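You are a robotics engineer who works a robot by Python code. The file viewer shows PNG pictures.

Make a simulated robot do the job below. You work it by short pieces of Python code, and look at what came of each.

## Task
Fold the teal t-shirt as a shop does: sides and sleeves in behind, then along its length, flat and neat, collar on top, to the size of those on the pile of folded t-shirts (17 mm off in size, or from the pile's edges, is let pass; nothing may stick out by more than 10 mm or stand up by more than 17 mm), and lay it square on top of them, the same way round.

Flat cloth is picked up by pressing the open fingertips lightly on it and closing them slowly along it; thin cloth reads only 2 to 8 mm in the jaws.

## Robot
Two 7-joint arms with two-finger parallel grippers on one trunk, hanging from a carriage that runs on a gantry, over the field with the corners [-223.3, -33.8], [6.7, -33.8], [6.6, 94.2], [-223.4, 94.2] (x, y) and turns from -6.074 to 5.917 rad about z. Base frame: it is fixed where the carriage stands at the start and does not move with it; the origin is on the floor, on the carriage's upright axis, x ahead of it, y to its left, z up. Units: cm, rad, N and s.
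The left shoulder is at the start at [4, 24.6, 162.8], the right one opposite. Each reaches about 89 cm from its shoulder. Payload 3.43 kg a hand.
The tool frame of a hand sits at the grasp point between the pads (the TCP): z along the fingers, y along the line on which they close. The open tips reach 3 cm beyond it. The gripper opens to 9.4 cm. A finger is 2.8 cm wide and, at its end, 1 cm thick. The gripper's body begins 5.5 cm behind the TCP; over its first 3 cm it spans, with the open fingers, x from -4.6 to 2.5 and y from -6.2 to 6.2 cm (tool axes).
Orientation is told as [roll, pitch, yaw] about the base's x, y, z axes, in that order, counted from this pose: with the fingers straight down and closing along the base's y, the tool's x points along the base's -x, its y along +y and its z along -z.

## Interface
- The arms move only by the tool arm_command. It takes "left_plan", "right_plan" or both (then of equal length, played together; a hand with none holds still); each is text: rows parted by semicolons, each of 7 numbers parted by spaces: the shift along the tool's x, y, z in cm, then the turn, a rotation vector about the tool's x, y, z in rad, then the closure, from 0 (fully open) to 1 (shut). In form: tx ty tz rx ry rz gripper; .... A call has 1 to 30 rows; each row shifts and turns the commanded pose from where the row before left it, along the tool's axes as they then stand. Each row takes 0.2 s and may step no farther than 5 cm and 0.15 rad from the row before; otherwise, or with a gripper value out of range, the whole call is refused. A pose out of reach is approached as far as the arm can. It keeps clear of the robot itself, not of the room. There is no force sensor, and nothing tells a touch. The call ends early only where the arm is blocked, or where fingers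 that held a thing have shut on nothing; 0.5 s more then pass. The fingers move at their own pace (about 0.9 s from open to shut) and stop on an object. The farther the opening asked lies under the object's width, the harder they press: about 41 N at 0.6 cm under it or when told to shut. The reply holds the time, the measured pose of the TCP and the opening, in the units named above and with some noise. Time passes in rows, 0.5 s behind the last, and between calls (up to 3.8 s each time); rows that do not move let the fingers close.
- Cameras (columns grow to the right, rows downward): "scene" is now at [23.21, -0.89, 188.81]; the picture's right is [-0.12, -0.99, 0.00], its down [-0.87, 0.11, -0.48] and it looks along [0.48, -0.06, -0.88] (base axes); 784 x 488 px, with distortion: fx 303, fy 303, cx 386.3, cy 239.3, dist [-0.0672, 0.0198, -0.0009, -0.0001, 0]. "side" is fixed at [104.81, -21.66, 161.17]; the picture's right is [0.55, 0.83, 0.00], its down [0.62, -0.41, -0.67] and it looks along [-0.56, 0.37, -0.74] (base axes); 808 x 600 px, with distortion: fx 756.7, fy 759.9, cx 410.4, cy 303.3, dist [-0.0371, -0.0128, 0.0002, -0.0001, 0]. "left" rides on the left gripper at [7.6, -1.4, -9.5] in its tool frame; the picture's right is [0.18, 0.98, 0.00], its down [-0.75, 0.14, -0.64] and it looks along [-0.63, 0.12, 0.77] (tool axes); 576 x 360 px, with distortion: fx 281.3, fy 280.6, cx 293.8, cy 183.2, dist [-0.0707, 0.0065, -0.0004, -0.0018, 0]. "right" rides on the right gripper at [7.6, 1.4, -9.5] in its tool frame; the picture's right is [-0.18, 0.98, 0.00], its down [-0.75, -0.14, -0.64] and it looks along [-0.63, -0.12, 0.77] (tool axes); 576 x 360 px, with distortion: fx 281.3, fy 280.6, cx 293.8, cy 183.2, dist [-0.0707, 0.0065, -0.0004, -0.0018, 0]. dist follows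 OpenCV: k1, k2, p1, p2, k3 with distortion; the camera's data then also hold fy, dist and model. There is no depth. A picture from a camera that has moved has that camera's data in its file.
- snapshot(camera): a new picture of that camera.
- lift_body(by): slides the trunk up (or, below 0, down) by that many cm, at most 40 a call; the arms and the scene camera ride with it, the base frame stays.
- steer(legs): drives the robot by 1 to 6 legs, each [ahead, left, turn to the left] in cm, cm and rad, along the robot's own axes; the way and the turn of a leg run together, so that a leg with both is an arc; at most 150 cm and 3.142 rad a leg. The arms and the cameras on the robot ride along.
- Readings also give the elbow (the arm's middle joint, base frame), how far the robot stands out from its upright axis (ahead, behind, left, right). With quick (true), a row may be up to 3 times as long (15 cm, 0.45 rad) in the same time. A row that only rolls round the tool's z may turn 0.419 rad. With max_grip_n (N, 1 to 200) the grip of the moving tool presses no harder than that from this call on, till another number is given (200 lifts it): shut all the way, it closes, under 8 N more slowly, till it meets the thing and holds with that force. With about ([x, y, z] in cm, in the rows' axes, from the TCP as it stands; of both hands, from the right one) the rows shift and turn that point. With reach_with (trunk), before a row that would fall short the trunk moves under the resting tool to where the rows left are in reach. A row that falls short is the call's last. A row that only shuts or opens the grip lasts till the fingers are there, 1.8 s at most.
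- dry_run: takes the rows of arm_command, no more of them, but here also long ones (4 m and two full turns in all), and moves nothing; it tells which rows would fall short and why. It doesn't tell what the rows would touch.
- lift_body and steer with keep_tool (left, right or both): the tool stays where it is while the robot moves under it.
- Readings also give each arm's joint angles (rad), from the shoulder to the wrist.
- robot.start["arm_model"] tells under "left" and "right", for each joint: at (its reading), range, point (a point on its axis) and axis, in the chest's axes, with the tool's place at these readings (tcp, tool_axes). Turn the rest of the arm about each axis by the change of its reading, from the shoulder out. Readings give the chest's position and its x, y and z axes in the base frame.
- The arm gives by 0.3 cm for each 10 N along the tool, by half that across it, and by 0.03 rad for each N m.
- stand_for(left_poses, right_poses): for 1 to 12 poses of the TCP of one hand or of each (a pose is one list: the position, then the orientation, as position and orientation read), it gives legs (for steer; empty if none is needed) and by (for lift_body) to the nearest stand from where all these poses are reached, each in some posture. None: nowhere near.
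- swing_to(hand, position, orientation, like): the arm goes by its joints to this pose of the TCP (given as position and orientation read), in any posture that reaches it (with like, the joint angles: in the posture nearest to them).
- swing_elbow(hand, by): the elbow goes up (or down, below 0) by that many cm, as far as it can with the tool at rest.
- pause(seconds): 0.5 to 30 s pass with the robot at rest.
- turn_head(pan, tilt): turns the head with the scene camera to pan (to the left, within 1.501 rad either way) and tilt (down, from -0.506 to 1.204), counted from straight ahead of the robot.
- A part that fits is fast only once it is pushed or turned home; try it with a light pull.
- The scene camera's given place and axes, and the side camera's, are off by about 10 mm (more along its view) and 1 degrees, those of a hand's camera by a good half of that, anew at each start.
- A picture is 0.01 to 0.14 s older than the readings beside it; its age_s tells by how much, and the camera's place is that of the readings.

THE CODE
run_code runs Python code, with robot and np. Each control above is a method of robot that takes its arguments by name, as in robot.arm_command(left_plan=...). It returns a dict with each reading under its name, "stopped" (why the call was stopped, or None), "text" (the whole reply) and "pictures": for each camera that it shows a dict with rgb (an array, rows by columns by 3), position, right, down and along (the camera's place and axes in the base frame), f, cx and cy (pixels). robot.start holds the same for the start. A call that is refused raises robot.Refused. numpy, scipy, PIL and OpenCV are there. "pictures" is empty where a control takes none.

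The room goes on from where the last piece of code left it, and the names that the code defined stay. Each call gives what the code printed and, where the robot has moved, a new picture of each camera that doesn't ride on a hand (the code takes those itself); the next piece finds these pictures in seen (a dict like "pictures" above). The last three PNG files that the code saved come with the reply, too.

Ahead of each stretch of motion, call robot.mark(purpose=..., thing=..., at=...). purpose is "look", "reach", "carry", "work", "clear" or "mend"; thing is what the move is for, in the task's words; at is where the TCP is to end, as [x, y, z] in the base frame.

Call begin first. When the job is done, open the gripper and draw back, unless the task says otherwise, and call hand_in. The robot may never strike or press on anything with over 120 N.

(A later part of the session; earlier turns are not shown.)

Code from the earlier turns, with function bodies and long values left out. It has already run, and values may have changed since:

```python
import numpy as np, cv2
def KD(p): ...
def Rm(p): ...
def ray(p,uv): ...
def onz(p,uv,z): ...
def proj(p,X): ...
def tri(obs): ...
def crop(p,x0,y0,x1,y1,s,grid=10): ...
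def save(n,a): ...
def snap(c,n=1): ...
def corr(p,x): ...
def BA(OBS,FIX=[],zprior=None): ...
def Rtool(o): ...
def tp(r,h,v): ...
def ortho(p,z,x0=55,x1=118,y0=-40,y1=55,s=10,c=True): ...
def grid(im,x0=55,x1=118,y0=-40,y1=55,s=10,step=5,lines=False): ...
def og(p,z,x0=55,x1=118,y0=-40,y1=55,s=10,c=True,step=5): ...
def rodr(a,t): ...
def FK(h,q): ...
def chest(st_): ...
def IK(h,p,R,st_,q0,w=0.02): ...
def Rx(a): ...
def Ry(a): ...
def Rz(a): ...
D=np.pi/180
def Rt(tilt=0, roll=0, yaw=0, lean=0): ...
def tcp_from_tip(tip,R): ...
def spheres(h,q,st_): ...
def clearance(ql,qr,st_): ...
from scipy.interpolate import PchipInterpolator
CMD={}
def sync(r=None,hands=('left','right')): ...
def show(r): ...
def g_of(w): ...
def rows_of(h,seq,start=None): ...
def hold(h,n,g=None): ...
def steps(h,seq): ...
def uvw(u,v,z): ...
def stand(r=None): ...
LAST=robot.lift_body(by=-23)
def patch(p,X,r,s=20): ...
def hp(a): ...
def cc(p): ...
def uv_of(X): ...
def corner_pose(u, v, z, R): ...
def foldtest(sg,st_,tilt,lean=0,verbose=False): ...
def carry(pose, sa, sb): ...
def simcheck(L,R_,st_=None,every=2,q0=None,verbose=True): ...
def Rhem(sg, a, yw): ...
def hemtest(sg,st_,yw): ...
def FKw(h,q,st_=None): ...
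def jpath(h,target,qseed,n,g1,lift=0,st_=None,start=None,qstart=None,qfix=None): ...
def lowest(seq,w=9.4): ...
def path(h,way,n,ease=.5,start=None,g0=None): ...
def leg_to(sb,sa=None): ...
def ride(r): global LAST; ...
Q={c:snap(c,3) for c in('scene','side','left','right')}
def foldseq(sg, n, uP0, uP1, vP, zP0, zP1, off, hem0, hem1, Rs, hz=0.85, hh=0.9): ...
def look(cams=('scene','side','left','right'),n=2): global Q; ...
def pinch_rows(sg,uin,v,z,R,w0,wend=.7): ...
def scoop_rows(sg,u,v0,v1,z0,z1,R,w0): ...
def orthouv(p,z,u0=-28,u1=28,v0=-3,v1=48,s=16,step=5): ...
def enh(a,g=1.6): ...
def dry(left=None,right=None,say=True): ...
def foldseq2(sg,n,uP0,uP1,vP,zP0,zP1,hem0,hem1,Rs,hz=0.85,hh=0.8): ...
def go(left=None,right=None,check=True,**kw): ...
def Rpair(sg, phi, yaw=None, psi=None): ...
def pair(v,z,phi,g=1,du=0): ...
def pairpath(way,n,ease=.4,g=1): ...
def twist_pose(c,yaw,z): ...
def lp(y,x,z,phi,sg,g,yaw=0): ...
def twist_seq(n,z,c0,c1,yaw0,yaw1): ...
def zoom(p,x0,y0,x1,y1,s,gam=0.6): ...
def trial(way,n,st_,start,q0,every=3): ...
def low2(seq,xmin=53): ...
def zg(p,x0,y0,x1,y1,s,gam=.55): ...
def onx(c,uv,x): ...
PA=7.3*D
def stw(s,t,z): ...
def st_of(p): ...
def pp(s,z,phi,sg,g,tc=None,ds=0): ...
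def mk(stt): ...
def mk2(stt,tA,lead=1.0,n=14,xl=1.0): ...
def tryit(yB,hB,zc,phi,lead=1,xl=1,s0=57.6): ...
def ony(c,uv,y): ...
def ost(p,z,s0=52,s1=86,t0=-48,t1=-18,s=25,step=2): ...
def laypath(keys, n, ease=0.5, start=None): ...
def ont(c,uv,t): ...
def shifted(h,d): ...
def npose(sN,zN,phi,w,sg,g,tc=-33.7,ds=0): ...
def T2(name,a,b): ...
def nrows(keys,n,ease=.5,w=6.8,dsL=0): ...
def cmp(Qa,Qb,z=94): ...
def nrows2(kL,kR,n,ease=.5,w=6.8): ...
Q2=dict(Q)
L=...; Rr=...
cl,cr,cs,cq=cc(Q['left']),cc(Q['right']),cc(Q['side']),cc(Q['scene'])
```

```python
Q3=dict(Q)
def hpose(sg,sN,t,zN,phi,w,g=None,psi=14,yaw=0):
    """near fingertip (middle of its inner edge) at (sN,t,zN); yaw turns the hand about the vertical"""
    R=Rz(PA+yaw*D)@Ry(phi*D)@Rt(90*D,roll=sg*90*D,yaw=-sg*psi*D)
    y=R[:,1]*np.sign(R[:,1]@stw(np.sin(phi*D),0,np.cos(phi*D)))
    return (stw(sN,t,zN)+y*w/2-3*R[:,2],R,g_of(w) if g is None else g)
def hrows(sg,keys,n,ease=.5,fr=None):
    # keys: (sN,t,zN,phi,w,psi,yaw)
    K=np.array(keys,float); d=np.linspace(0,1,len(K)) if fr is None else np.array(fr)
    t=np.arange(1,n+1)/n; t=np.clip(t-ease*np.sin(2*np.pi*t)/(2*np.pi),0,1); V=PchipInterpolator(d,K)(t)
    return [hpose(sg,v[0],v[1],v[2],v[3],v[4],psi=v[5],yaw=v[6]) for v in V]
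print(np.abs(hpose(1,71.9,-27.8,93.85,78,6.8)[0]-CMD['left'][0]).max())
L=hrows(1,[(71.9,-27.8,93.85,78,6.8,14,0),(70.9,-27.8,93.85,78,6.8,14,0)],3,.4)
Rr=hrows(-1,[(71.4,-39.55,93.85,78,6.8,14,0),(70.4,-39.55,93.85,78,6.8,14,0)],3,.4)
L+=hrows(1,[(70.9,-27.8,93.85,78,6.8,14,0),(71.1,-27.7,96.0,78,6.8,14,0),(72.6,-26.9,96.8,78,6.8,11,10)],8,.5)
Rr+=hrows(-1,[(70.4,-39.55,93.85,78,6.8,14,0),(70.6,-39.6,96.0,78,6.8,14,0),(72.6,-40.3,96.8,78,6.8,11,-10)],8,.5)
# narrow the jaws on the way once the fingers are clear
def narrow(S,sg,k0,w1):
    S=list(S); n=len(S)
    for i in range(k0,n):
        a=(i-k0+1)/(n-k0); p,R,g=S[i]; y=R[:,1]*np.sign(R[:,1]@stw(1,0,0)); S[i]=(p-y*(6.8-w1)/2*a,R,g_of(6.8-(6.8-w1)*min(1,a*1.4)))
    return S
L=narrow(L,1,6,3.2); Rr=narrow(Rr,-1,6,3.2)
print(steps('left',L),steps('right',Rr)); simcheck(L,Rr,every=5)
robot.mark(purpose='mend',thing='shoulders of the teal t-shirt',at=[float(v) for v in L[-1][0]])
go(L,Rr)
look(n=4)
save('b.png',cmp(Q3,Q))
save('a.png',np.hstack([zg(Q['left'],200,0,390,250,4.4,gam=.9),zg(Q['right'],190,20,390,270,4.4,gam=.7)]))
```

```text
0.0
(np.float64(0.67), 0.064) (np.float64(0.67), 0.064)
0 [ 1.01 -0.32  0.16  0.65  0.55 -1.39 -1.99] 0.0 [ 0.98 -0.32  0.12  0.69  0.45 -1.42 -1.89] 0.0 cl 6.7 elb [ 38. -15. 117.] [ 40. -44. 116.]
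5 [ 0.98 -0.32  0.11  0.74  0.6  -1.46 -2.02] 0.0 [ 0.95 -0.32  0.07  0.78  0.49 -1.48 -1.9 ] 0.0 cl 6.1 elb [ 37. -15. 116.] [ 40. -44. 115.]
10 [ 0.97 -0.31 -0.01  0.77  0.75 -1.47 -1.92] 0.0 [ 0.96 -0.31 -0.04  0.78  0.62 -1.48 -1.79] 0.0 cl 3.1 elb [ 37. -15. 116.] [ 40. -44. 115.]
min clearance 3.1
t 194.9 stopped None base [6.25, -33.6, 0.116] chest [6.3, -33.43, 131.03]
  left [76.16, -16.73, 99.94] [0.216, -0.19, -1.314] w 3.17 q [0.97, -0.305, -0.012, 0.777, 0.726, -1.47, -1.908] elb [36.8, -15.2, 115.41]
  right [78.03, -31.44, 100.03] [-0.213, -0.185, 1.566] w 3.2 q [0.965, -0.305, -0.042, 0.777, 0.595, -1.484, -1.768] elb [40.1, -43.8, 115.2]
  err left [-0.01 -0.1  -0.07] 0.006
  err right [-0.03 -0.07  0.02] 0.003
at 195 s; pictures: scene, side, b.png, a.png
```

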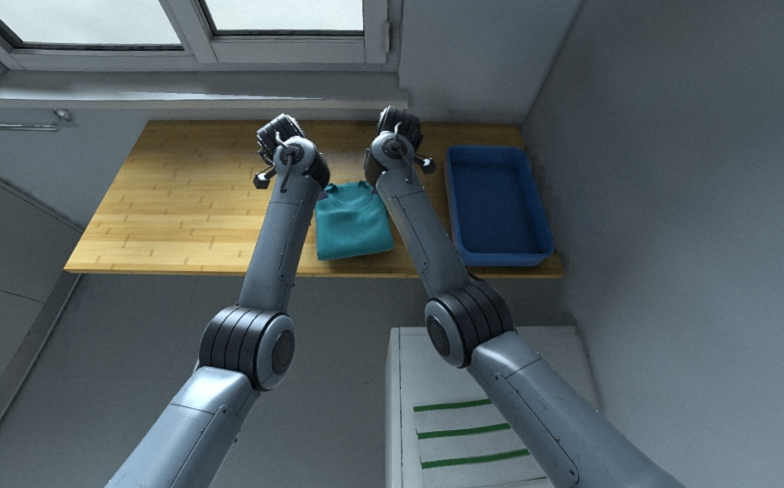

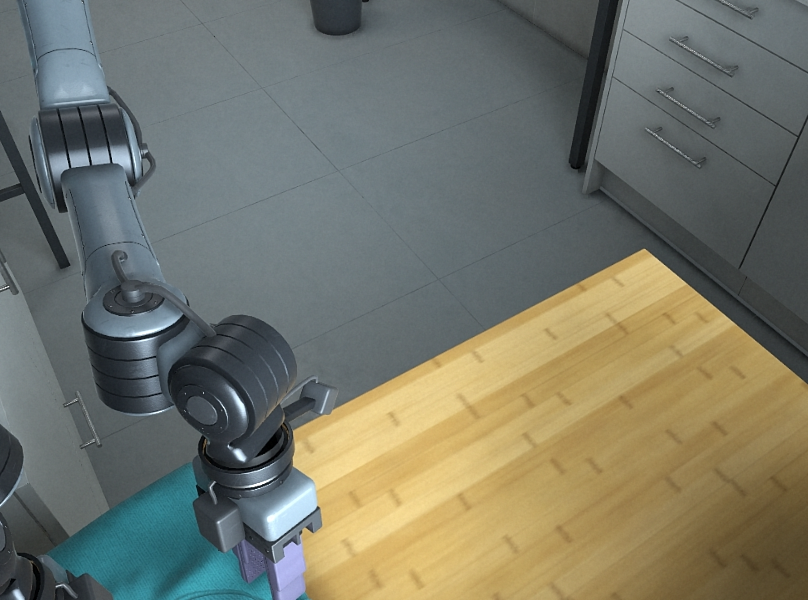

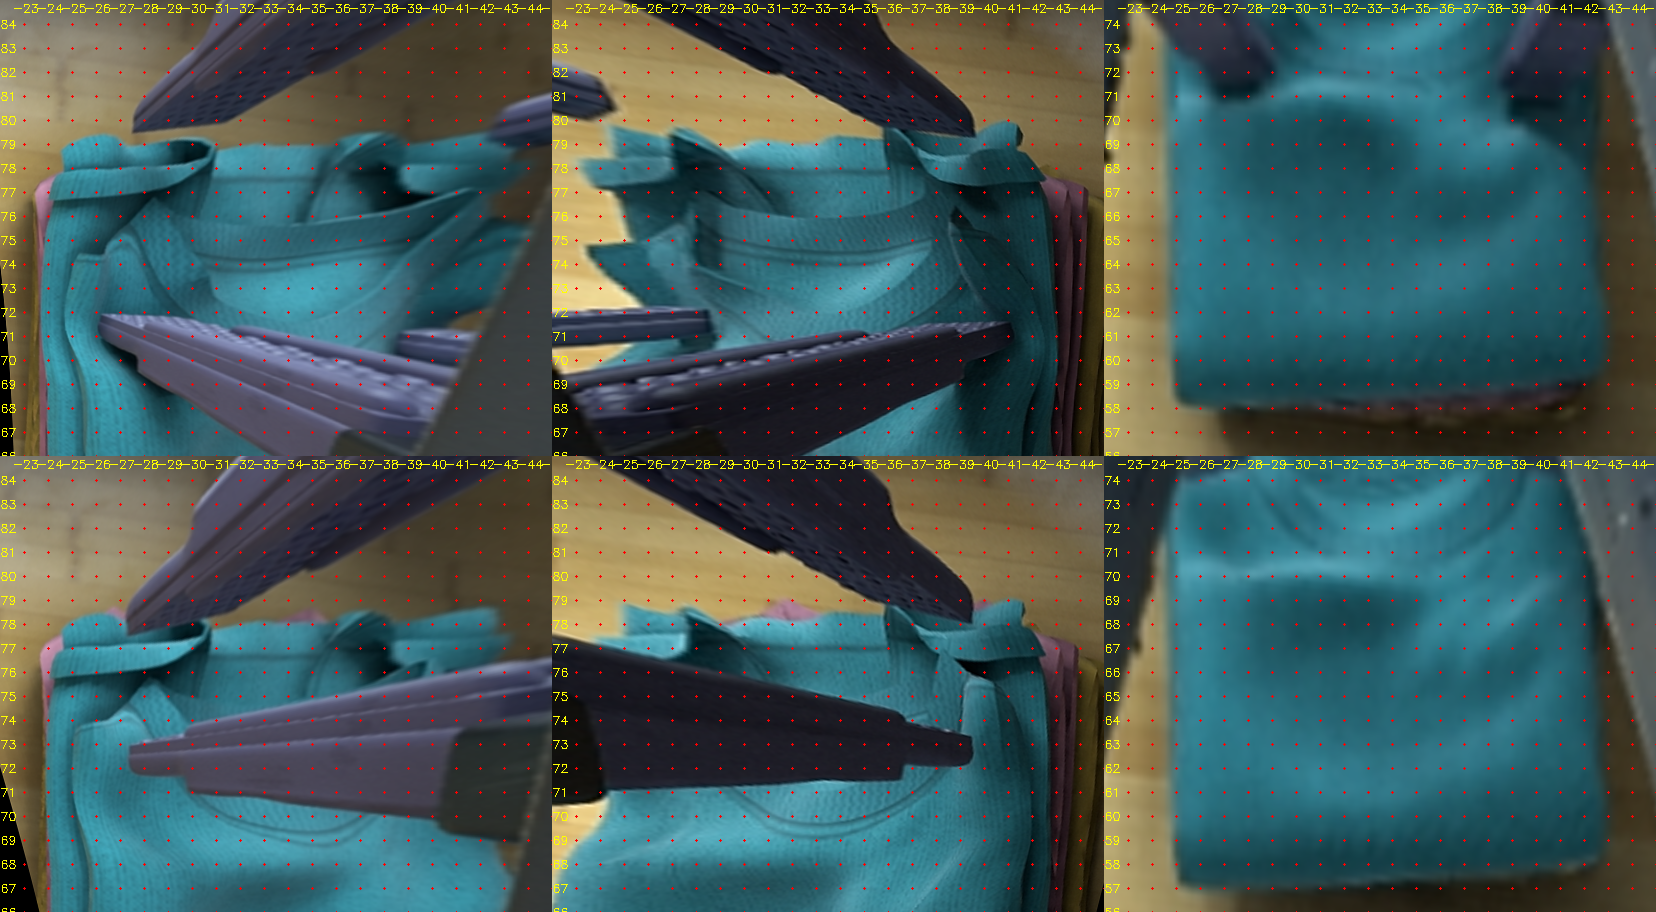

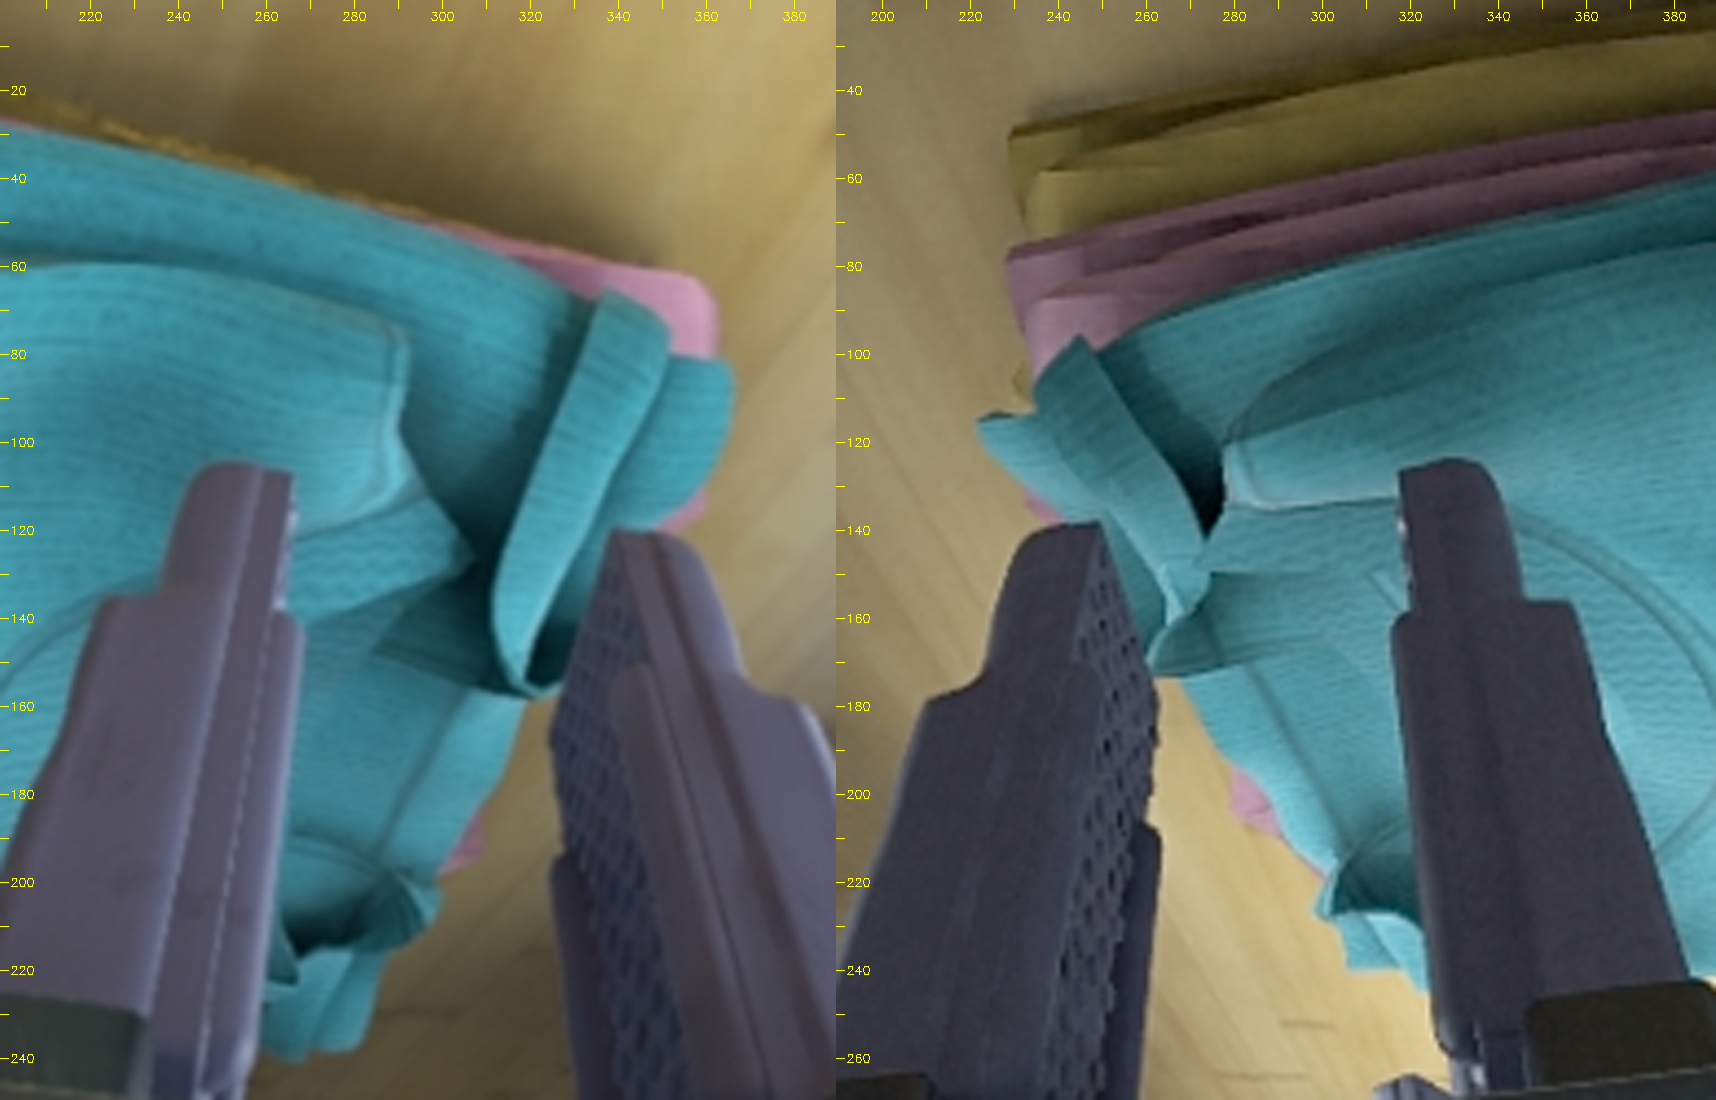

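```python
cl,cr,cs,cq=cc(Q['left']),cc(Q['right']),cc(Q['side']),cc(Q['scene'])
T2('L flap inner',(320,157),(299,226)); T2('R flap inner',(297,207),(261,171)); T2('L hem corner',(365,83),(306,238)); T2('R hem corner',(282,236),(222,115)); T2('R lip corner',(268,240),(245,96)); T2('R collar tip',(266,221),(267,149))
for nm,uv in [('L corner',(291,77)),('L mid',(290,97)),('L rib',(297,110)),('L tip',(307,127)),('L lip',(330,85)),('L lip',(318,112)),('L lip',(312,135))]: print(nm,[st_of(onz(cl,[uv],z)[0]).round(2) for z in(94,94.8)])
for nm,uv in [('R side',(290,106)),('R corner',(278,122)),('R rib',(277,137)),('R tip',(267,149)),('R lip',(255,111)),('R lip',(268,130))]: print(nm,[st_of(onz(cr,[uv],z)[0]).round(2) for z in(94.4,95.3)])
for h,sg in(('left',1),('right',-1)):
    w=LAST[h+'_grip_width']; print(h,[st_of(tp(LAST,h,(x,y*w/2,3))).round(2) for y in(-1,1) for x in(-1.4,1.4)])
save('c.png',zg(Q['scene'],300,165,410,270,10,gam=.7))
```

```text
L flap inner           [ 77.43 -29.89  94.99] [array([4.1, 2.6]), array([ 3.1, -1.9])]
R flap inner           [ 78.31 -36.6   94.3 ] [array([1.4, 0.9]), array([ 1.7, -1.1])]
L hem corner           [ 78.57 -24.97  93.54] [array([5.4, 3.4]), array([ 3. , -1.9])]
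R hem corner           [ 78.6  -41.81  94.23] [array([0.5, 0.3]), array([ 0.8, -0.5])]
R lip corner           [ 77.02 -42.49  94.11] [array([-2.9, -1.6]), array([-4.9,  2.9])]
R collar tip           [ 76.44 -38.91  94.49] [array([4. , 2.3]), array([ 5.5, -3. ])]
L corner [array([ 73.65, -25.31,  94.  ]), array([ 73.35, -24.88,  94.8 ])]
L mid [array([ 74.01, -26.47,  94.  ]), array([ 73.68, -25.96,  94.8 ])]
L rib [array([ 74.7 , -27.21,  94.  ]), array([ 74.33, -26.66,  94.8 ])]
L tip [array([ 75.76, -28.28,  94.  ]), array([ 75.33, -27.66,  94.8 ])]
L lip [array([ 75.89, -25.24,  94.  ]), array([ 75.44, -24.82,  94.8 ])]
L lip [array([ 75.98, -27.08,  94.  ]), array([ 75.53, -26.53,  94.8 ])]
L lip [array([ 76.34, -28.84,  94.  ]), array([ 75.87, -28.19,  94.8 ])]
R side [array([ 74.23, -41.54,  94.4 ]), array([ 73.83, -42.14,  95.3 ])]
R corner [array([ 75.35, -40.62,  94.4 ]), array([ 74.87, -41.29,  95.3 ])]
R rib [array([ 75.89, -39.51,  94.4 ]), array([ 75.37, -40.25,  95.3 ])]
R tip [array([ 76.99, -38.64,  94.4 ]), array([ 76.39, -39.45,  95.3 ])]
R lip [array([ 76.37, -41.69,  94.4 ]), array([ 75.82, -42.27,  95.3 ])]
R lip [array([ 76.22, -40.17,  94.4 ]), array([ 75.68, -40.87,  95.3 ])]
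left [array([ 72.78, -28.36,  96.99]), array([ 72.42, -25.64,  96.46]), array([ 75.83, -27.84,  97.66]), array([ 75.48, -25.11,  97.13])]
right [array([ 75.83, -39.55,  97.74]), array([ 75.46, -42.28,  97.22]), array([ 72.74, -39.02,  97.07]), array([ 72.38, -41.75,  96.56])]
at 195 s; pictures: c.png
```

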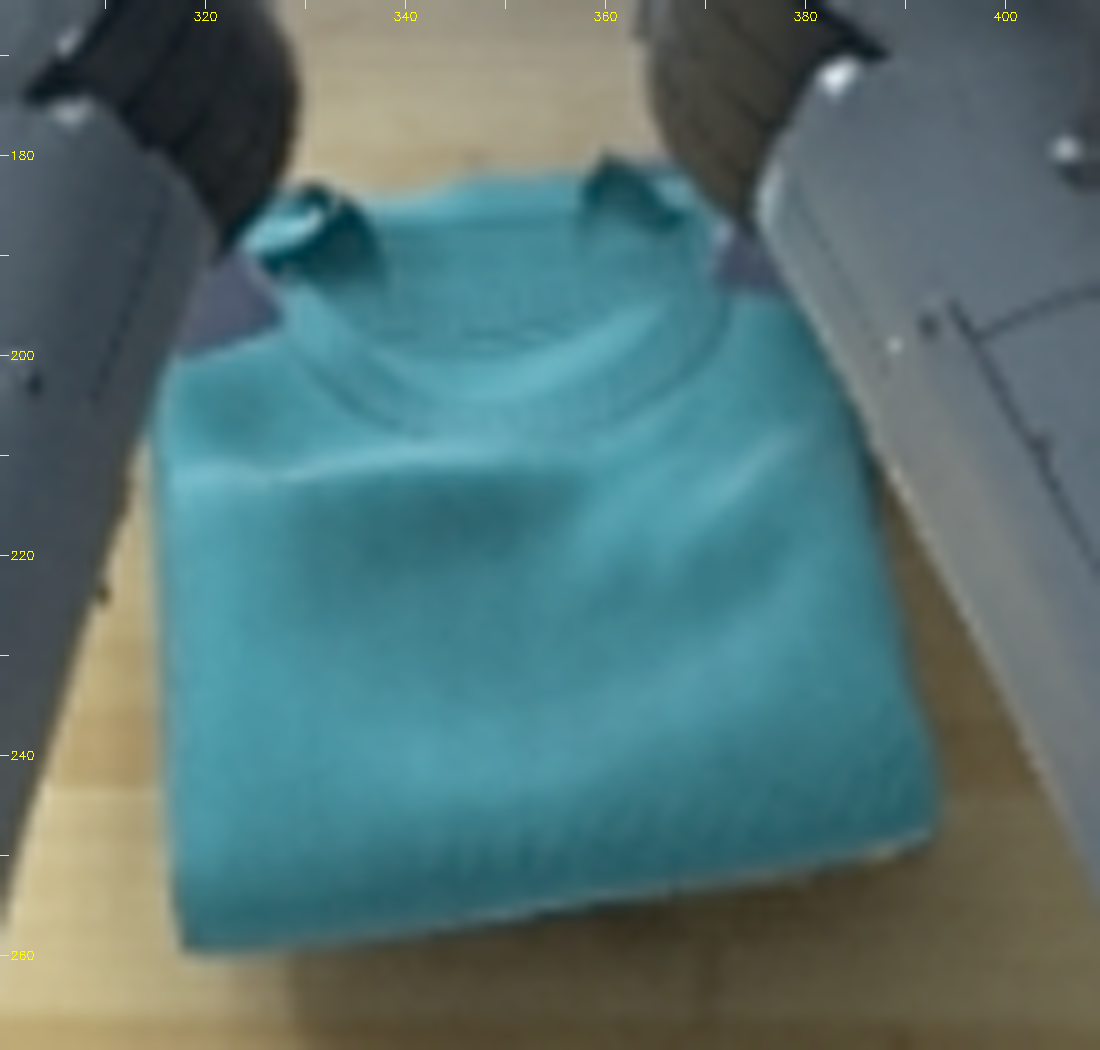

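```python
kL=[(72.6,-26.9,96.8,78,3.2,11,10),(72.65,-26.8,95.2,80,2.9,12,13),(72.45,-26.8,94.2,83,2.7,12,14),(72.05,-26.8,93.75,85,2.7,12,14)]
kR=[(72.6,-40.3,96.8,78,3.2,11,-10),(73.5,-40.25,95.6,79,2.9,12,-11),(73.35,-40.2,94.4,82,2.7,12,-11),(72.85,-40.2,93.8,84,2.7,12,-11)]
L=hrows(1,kL,8,.4); Rr=hrows(-1,kR,8,.4)
simcheck(L,Rr,every=2); print(dry(L,Rr,say=False))
for S in(L,Rr):
    p,R,g=S[-1]; print([st_of(p+R@np.array([x,y*2.7/2,3])).round(2) for y in(-1,1) for x in(-1.4,1.4)])
```

```text
0 [ 0.98 -0.31 -0.    0.76  0.73 -1.46 -1.89] 0.0 [ 0.98 -0.31 -0.02  0.75  0.58 -1.46 -1.76] 0.0 cl 3.7 elb [ 37. -15. 115.] [ 40. -44. 116.]
2 [ 0.99 -0.31  0.04  0.71  0.71 -1.44 -1.86] 0.0 [ 1.01 -0.31  0.04  0.67  0.54 -1.42 -1.73] 0.0 cl 4.4 elb [ 37. -15. 116.] [ 41. -44. 117.]
4 [ 1.02 -0.3   0.08  0.62  0.68 -1.43 -1.81] 0.0 [ 1.06 -0.31  0.09  0.55  0.49 -1.39 -1.69] 0.0 cl 5.3 elb [ 38. -15. 117.] [ 42. -44. 118.]
6 [ 1.04 -0.3   0.1   0.59  0.66 -1.43 -1.8 ] 0.0 [ 1.08 -0.3   0.1   0.51  0.47 -1.39 -1.67] 0.0 cl 5.7 elb [ 38. -15. 117.] [ 42. -44. 118.]
7 [ 1.04 -0.3   0.1   0.58  0.66 -1.44 -1.8 ] 0.0 [ 1.08 -0.3   0.1   0.51  0.47 -1.4  -1.67] 0.0 cl 5.8 elb [ 38. -15. 117.] [ 42. -44. 118.]
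min clearance 3.7
True
[array([ 72.36, -28.13,  94.04]), array([ 71.74, -25.47,  93.46]), array([ 74.97, -27.48,  94.28]), array([ 74.35, -24.81,  93.7 ])]
[array([ 75.72, -39.36,  94.37]), array([ 75.25, -42.06,  93.79]), array([ 73.08, -38.85,  94.09]), array([ 72.62, -41.55,  93.51])]
at 195 s; pictures: scene, side
```

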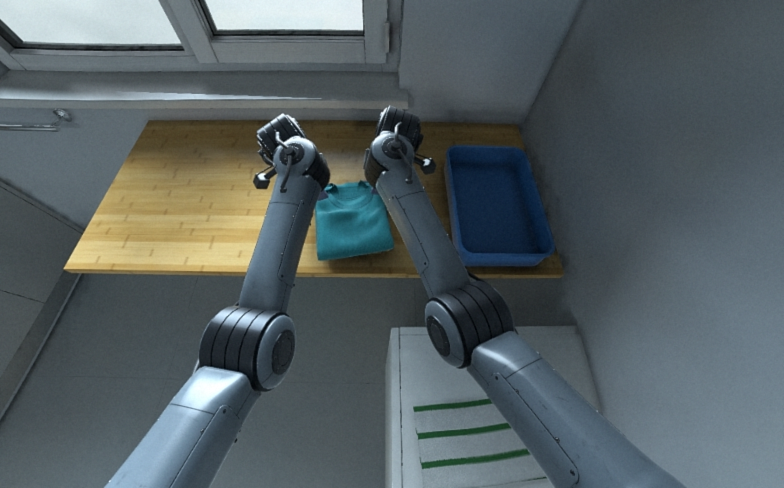

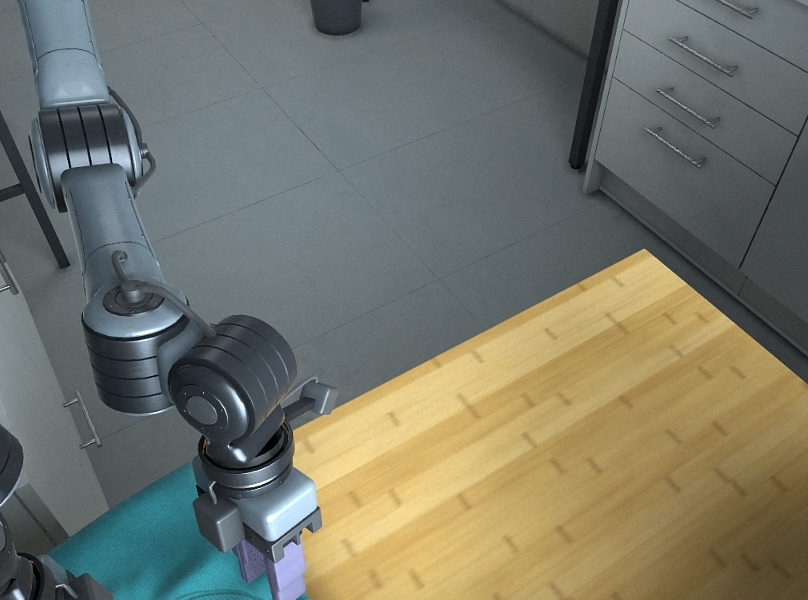

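```python
go(L,Rr)
look(n=4)
save('a.png',np.hstack([zg(Q['left'],190,30,390,230,4.2,gam=.8),zg(Q['right'],190,40,390,240,4.2,gam=.6)]))
```

```text
t 197.2 stopped None base [6.25, -33.6, 0.116] chest [6.37, -33.43, 131.04]
  left [75.79, -16.56, 96.9] [0.096, -0.209, -1.218] w 2.47 q [1.037, -0.302, 0.093, 0.593, 0.658, -1.436, -1.796] elb [37.8, -14.7, 117.2]
  right [78.43, -31.34, 96.96] [-0.113, -0.206, 1.531] w 2.6 q [1.068, -0.302, 0.094, 0.525, 0.478, -1.405, -1.676] elb [41.8, -44.1, 118.09]
  err left [ 0.13 -0.11  0.11] 0.007
  err right [ 0.07 -0.03  0.1 ] 0.006
at 197 s; pictures: scene, side, a.png
```

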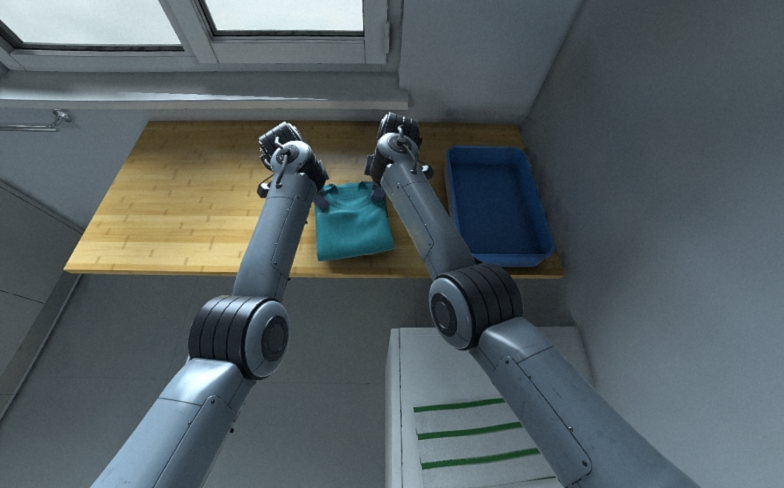

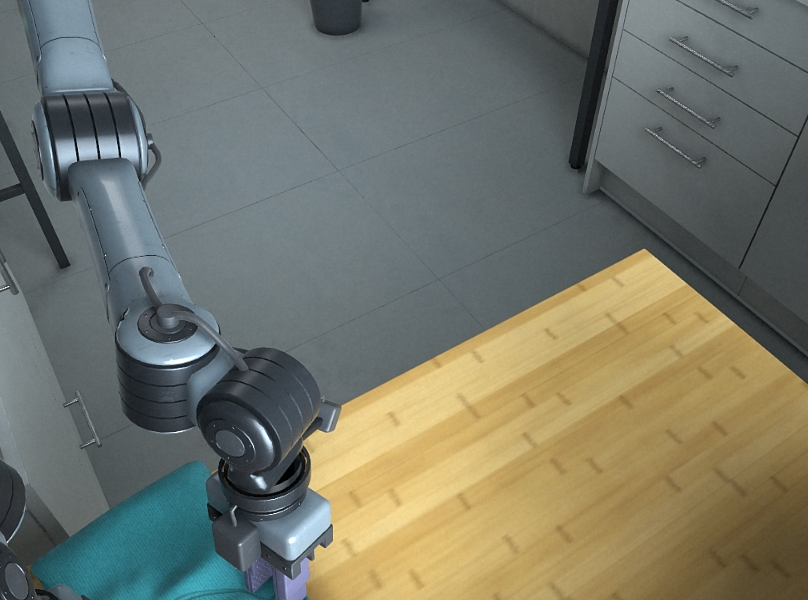

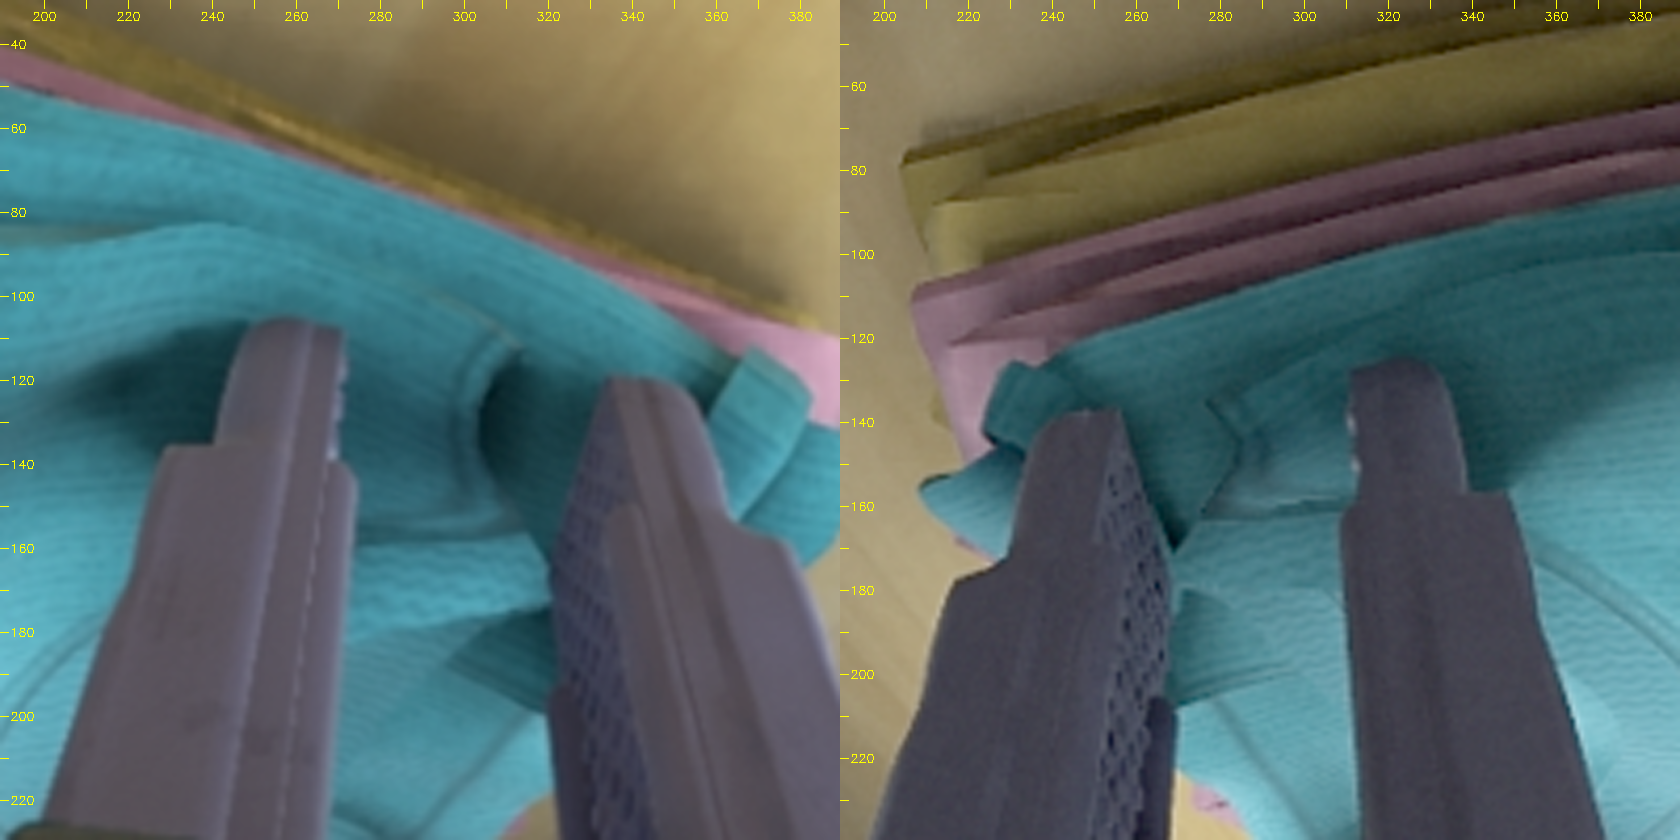

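```python
wc=[2.1,1.7,1.3,1.3,1.3]; we=[2.6,2.3,1.9,1.5,1.3]
L=[hpose(1,72.05,-26.8,93.72,ph,b,g=g_of(a),psi=12,yaw=14) for a,b,ph in zip(wc,we,[86,87,88,88,88])]
Rr=[hpose(-1,72.85,-40.2,93.72,ph,b,g=g_of(a),psi=12,yaw=-11) for a,b,ph in zip(wc,we,[85.5,86.5,87.5,88,88])]
simcheck(L,Rr,every=4)
go(L,Rr)
look(n=4)
save('a.png',np.hstack([zg(Q['left'],210,50,390,230,4.6,gam=.8),zg(Q['right'],200,60,380,240,4.6,gam=.6)]))
```

```text
0 [ 1.05 -0.3   0.1   0.56  0.64 -1.44 -1.78] 0.0 [ 1.11 -0.29  0.12  0.45  0.44 -1.4  -1.64] 0.0 cl 6.3 elb [ 38. -14. 118.] [ 42. -44. 119.]
4 [ 1.06 -0.29  0.11  0.54  0.65 -1.47 -1.78] 0.0 [ 1.14 -0.29  0.14  0.4   0.42 -1.42 -1.61] 0.0 cl 6.5 elb [ 38. -14. 118.] [ 43. -45. 120.]
min clearance 6.3
t 199.3 stopped None base [6.25, -33.6, 0.116] chest [6.37, -33.42, 131.03]
  left [75.28, -16.72, 96.75] [0.04, -0.213, -1.206] w 1.35 q [1.063, -0.295, 0.11, 0.543, 0.641, -1.466, -1.772] elb [38.2, -14.4, 117.9]
  right [77.93, -31.33, 96.78] [-0.042, -0.208, 1.515] w 1.33 q [1.129, -0.29, 0.131, 0.414, 0.431, -1.419, -1.627] elb [42.7, -44.5, 119.9]
  err left [ 0.13 -0.07  0.07] 0.006
  err right [ 0.06 -0.05  0.1 ] 0.006
at 200 s; pictures: scene, side, a.png
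```

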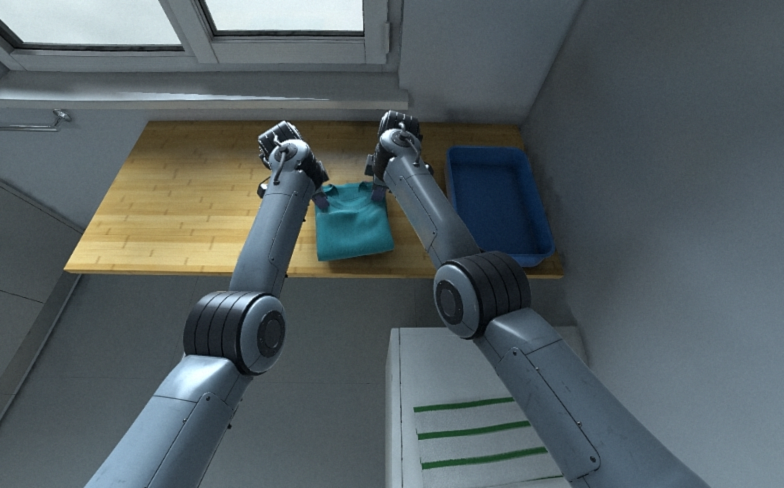

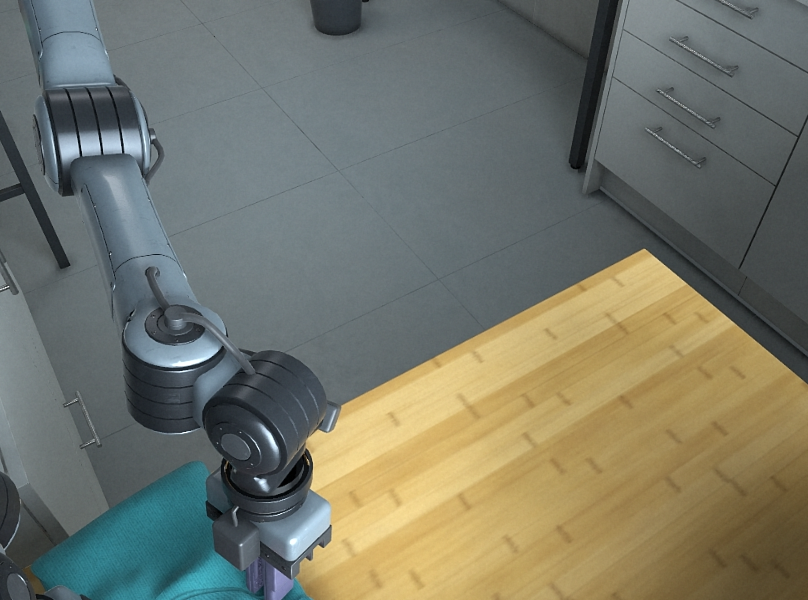

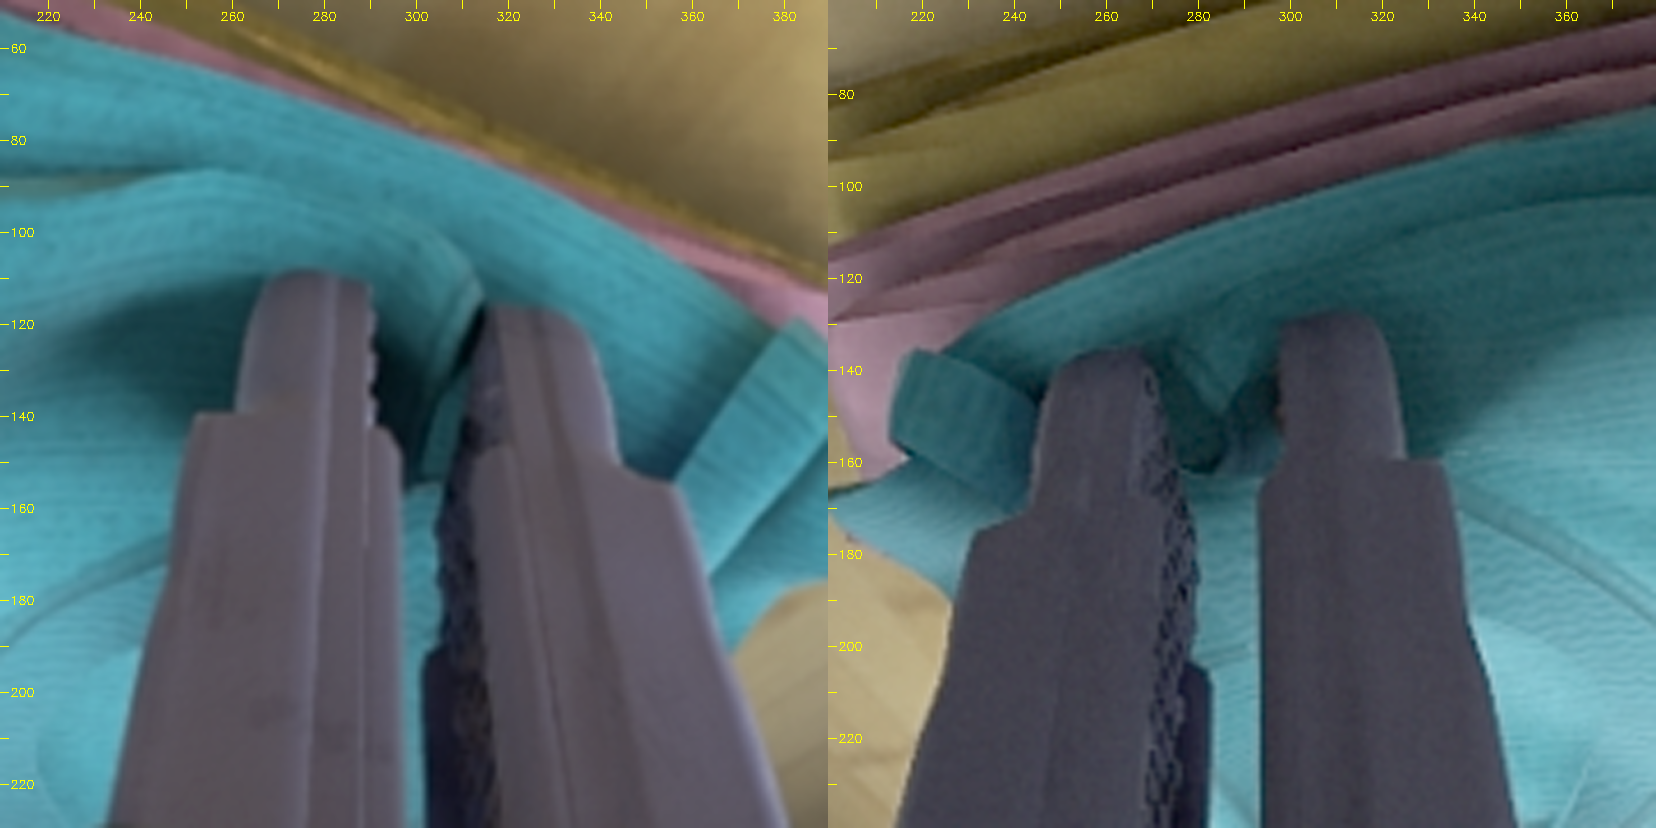

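```python
L=[hpose(1,72.05,-26.8,z,88,b,g=g,psi=12,yaw=14) for z,b,g in [(93.68,1.2,g_of(.8)),(93.66,.9,1),(93.66,.6,1),(93.66,.4,1),(93.66,.4,1)]]
Rr=[hpose(-1,72.85,-40.2,z,88,b,g=g,psi=12,yaw=-11) for z,b,g in [(93.6,1.2,g_of(.8)),(93.55,.9,1),(93.55,.6,1),(93.55,.4,1),(93.55,.4,1)]]
for a in(.2,.6,.9,1):
    L.append(hpose(1,72.05+.3*a,-26.8,93.66+1.7*a,88-5*a,.4,g=1,psi=12,yaw=14)); Rr.append(hpose(-1,72.85+.3*a,-40.2,93.55+1.8*a,88-5*a,.4,g=1,psi=12,yaw=-11))
go(L,Rr)
look(n=4)
save('a.png',np.hstack([zg(Q['left'],190,20,400,230,4,gam=.8),zg(Q['right'],180,30,390,240,4,gam=.6)]))
save('c.png',zg(Q['scene'],300,165,410,270,8,gam=.7))
```

```text
t 201.8 stopped None base [6.25, -33.6, 0.116] chest [6.32, -33.43, 131.02]
  left [74.83, -16.99, 98.34] [0.119, -0.211, -1.223] w 0.23 q [0.984, -0.311, 0.017, 0.717, 0.784, -1.499, -1.887] elb [37.0, -15.3, 115.8]
  right [77.42, -31.19, 98.27] [-0.124, -0.206, 1.532] w 0.23 q [1.014, -0.318, 0.037, 0.653, 0.6, -1.473, -1.768] elb [40.8, -43.5, 116.7]
  err left [ 0.04 -0.12  0.04] 0.007
  err right [-0.05  0.   -0.02] 0.002
at 202 s; pictures: scene, side, a.png, c.png
```

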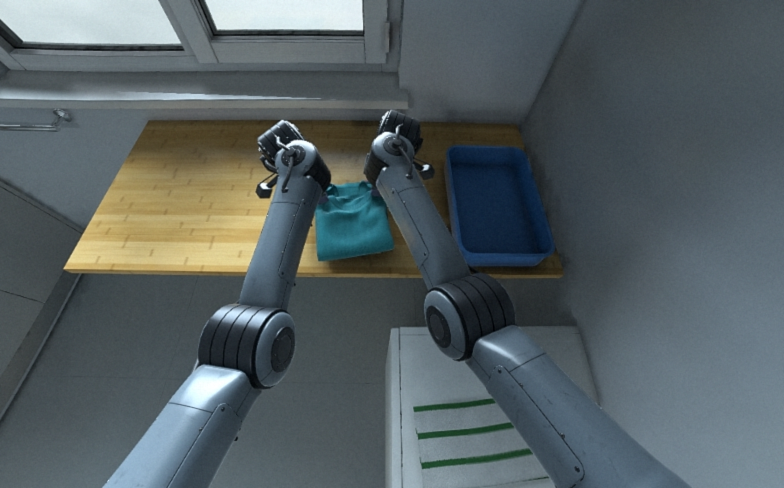

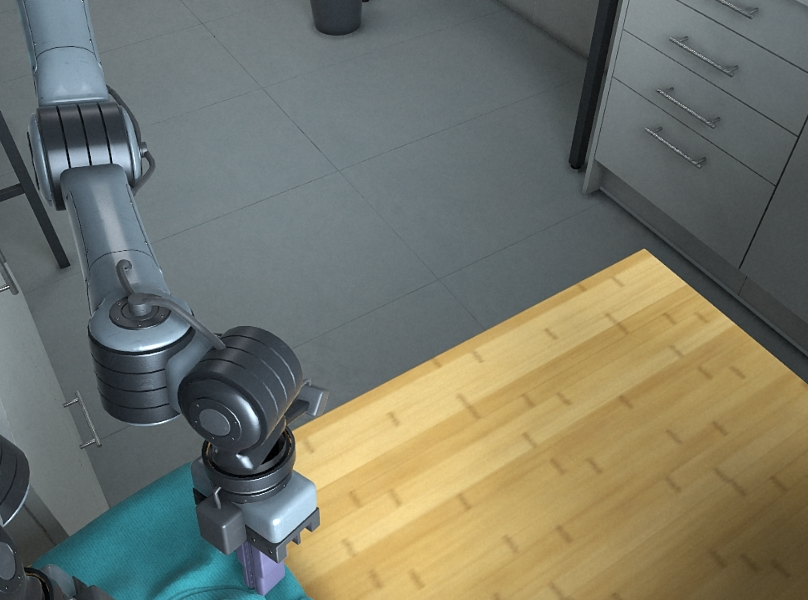

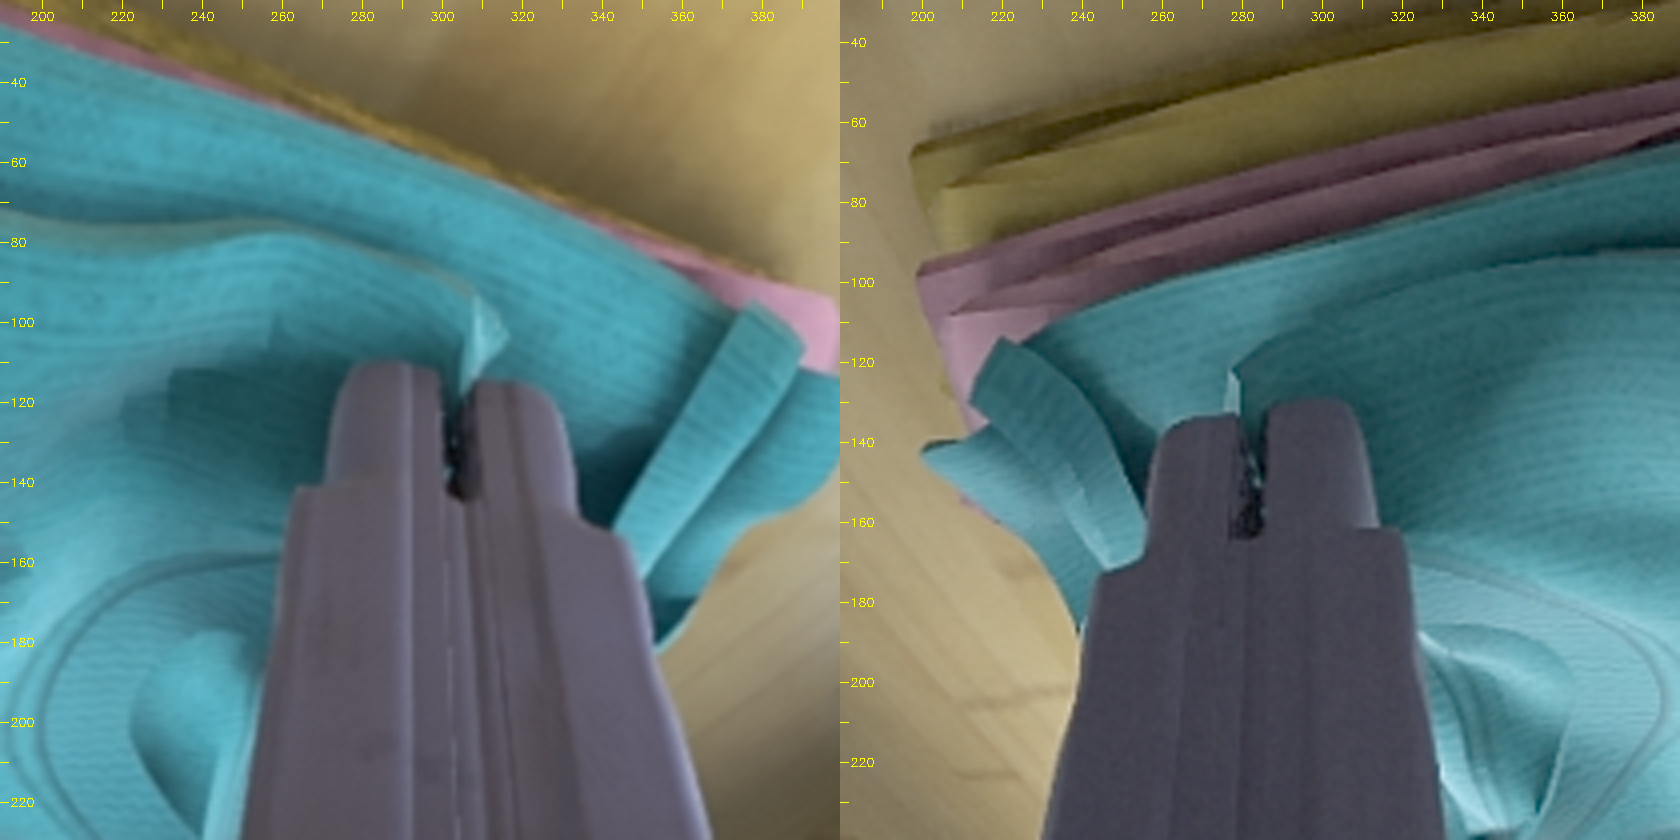

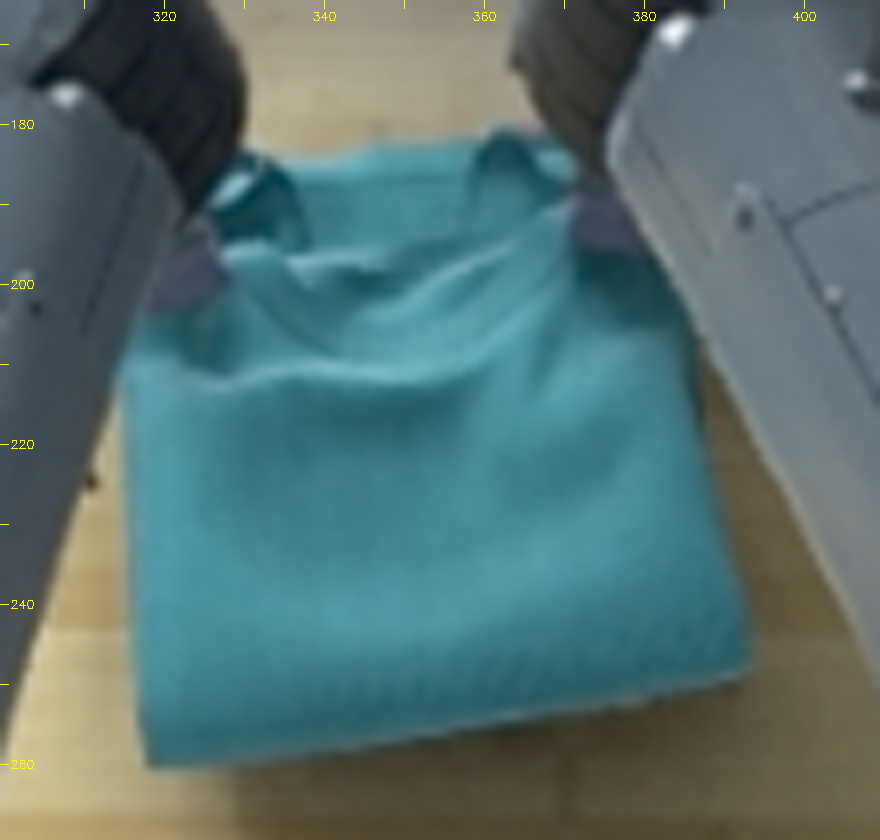

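```python
Q4=dict(Q)
def grows(sg,keys,n,ease=.5): return [(p,R,1.0) for p,R,g in hrows(sg,keys,n,ease)]
L=grows(1,[(72.35,-26.8,95.36,83,.4,12,14),(73.3,-26.75,96.7,79,.4,12,13),(75.6,-26.65,97.2,73,.4,13,11)],9,.5)
Rr=grows(-1,[(73.15,-40.2,95.35,83,.4,12,-11),(73.9,-40.22,96.7,79,.4,12,-11),(75.9,-40.25,97.2,73,.4,13,-10)],9,.5)
simcheck(L,Rr,every=4)
robot.mark(purpose='mend',thing='collar half of the teal t-shirt',at=[float(v) for v in L[-1][0]])
go(L,Rr)
look(n=3)
save('b.png',cmp(Q4,Q))
```

```text
0 [ 0.98 -0.31  0.    0.74  0.79 -1.5  -1.9 ] 0.0 [ 1.01 -0.32  0.03  0.66  0.6  -1.48 -1.77] 0.0 cl 3.4 elb [ 37. -15. 116.] [ 41. -43. 117.]
4 [ 0.96 -0.31 -0.01  0.79  0.79 -1.47 -1.92] 0.0 [ 0.98 -0.32 -0.    0.75  0.63 -1.45 -1.79] 0.0 cl 2.8 elb [ 37. -16. 115.] [ 40. -43. 116.]
8 [ 0.96 -0.33  0.05  0.8   0.71 -1.36 -1.94] 0.0 [ 0.97 -0.33  0.04  0.77  0.58 -1.36 -1.81] 0.0 cl 3.7 elb [ 36. -16. 115.] [ 40. -43. 115.]
min clearance 2.8
t 204.6 stopped None base [6.25, -33.6, 0.116] chest [6.3, -33.43, 131.02]
  left [77.53, -16.54, 100.04] [0.305, -0.215, -1.321] w 0.23 q [0.955, -0.328, 0.049, 0.805, 0.703, -1.365, -1.925] elb [36.4, -15.8, 115.0]
  right [79.64, -30.93, 100.01] [-0.304, -0.22, 1.587] w 0.23 q [0.962, -0.33, 0.035, 0.775, 0.574, -1.363, -1.801] elb [39.8, -43.2, 115.3]
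  err left [-0.   -0.14 -0.01] 0.003
  err right [-0.06 -0.01 -0.04] 0.005
at 205 s; pictures: scene, side, a.png, b.png
```

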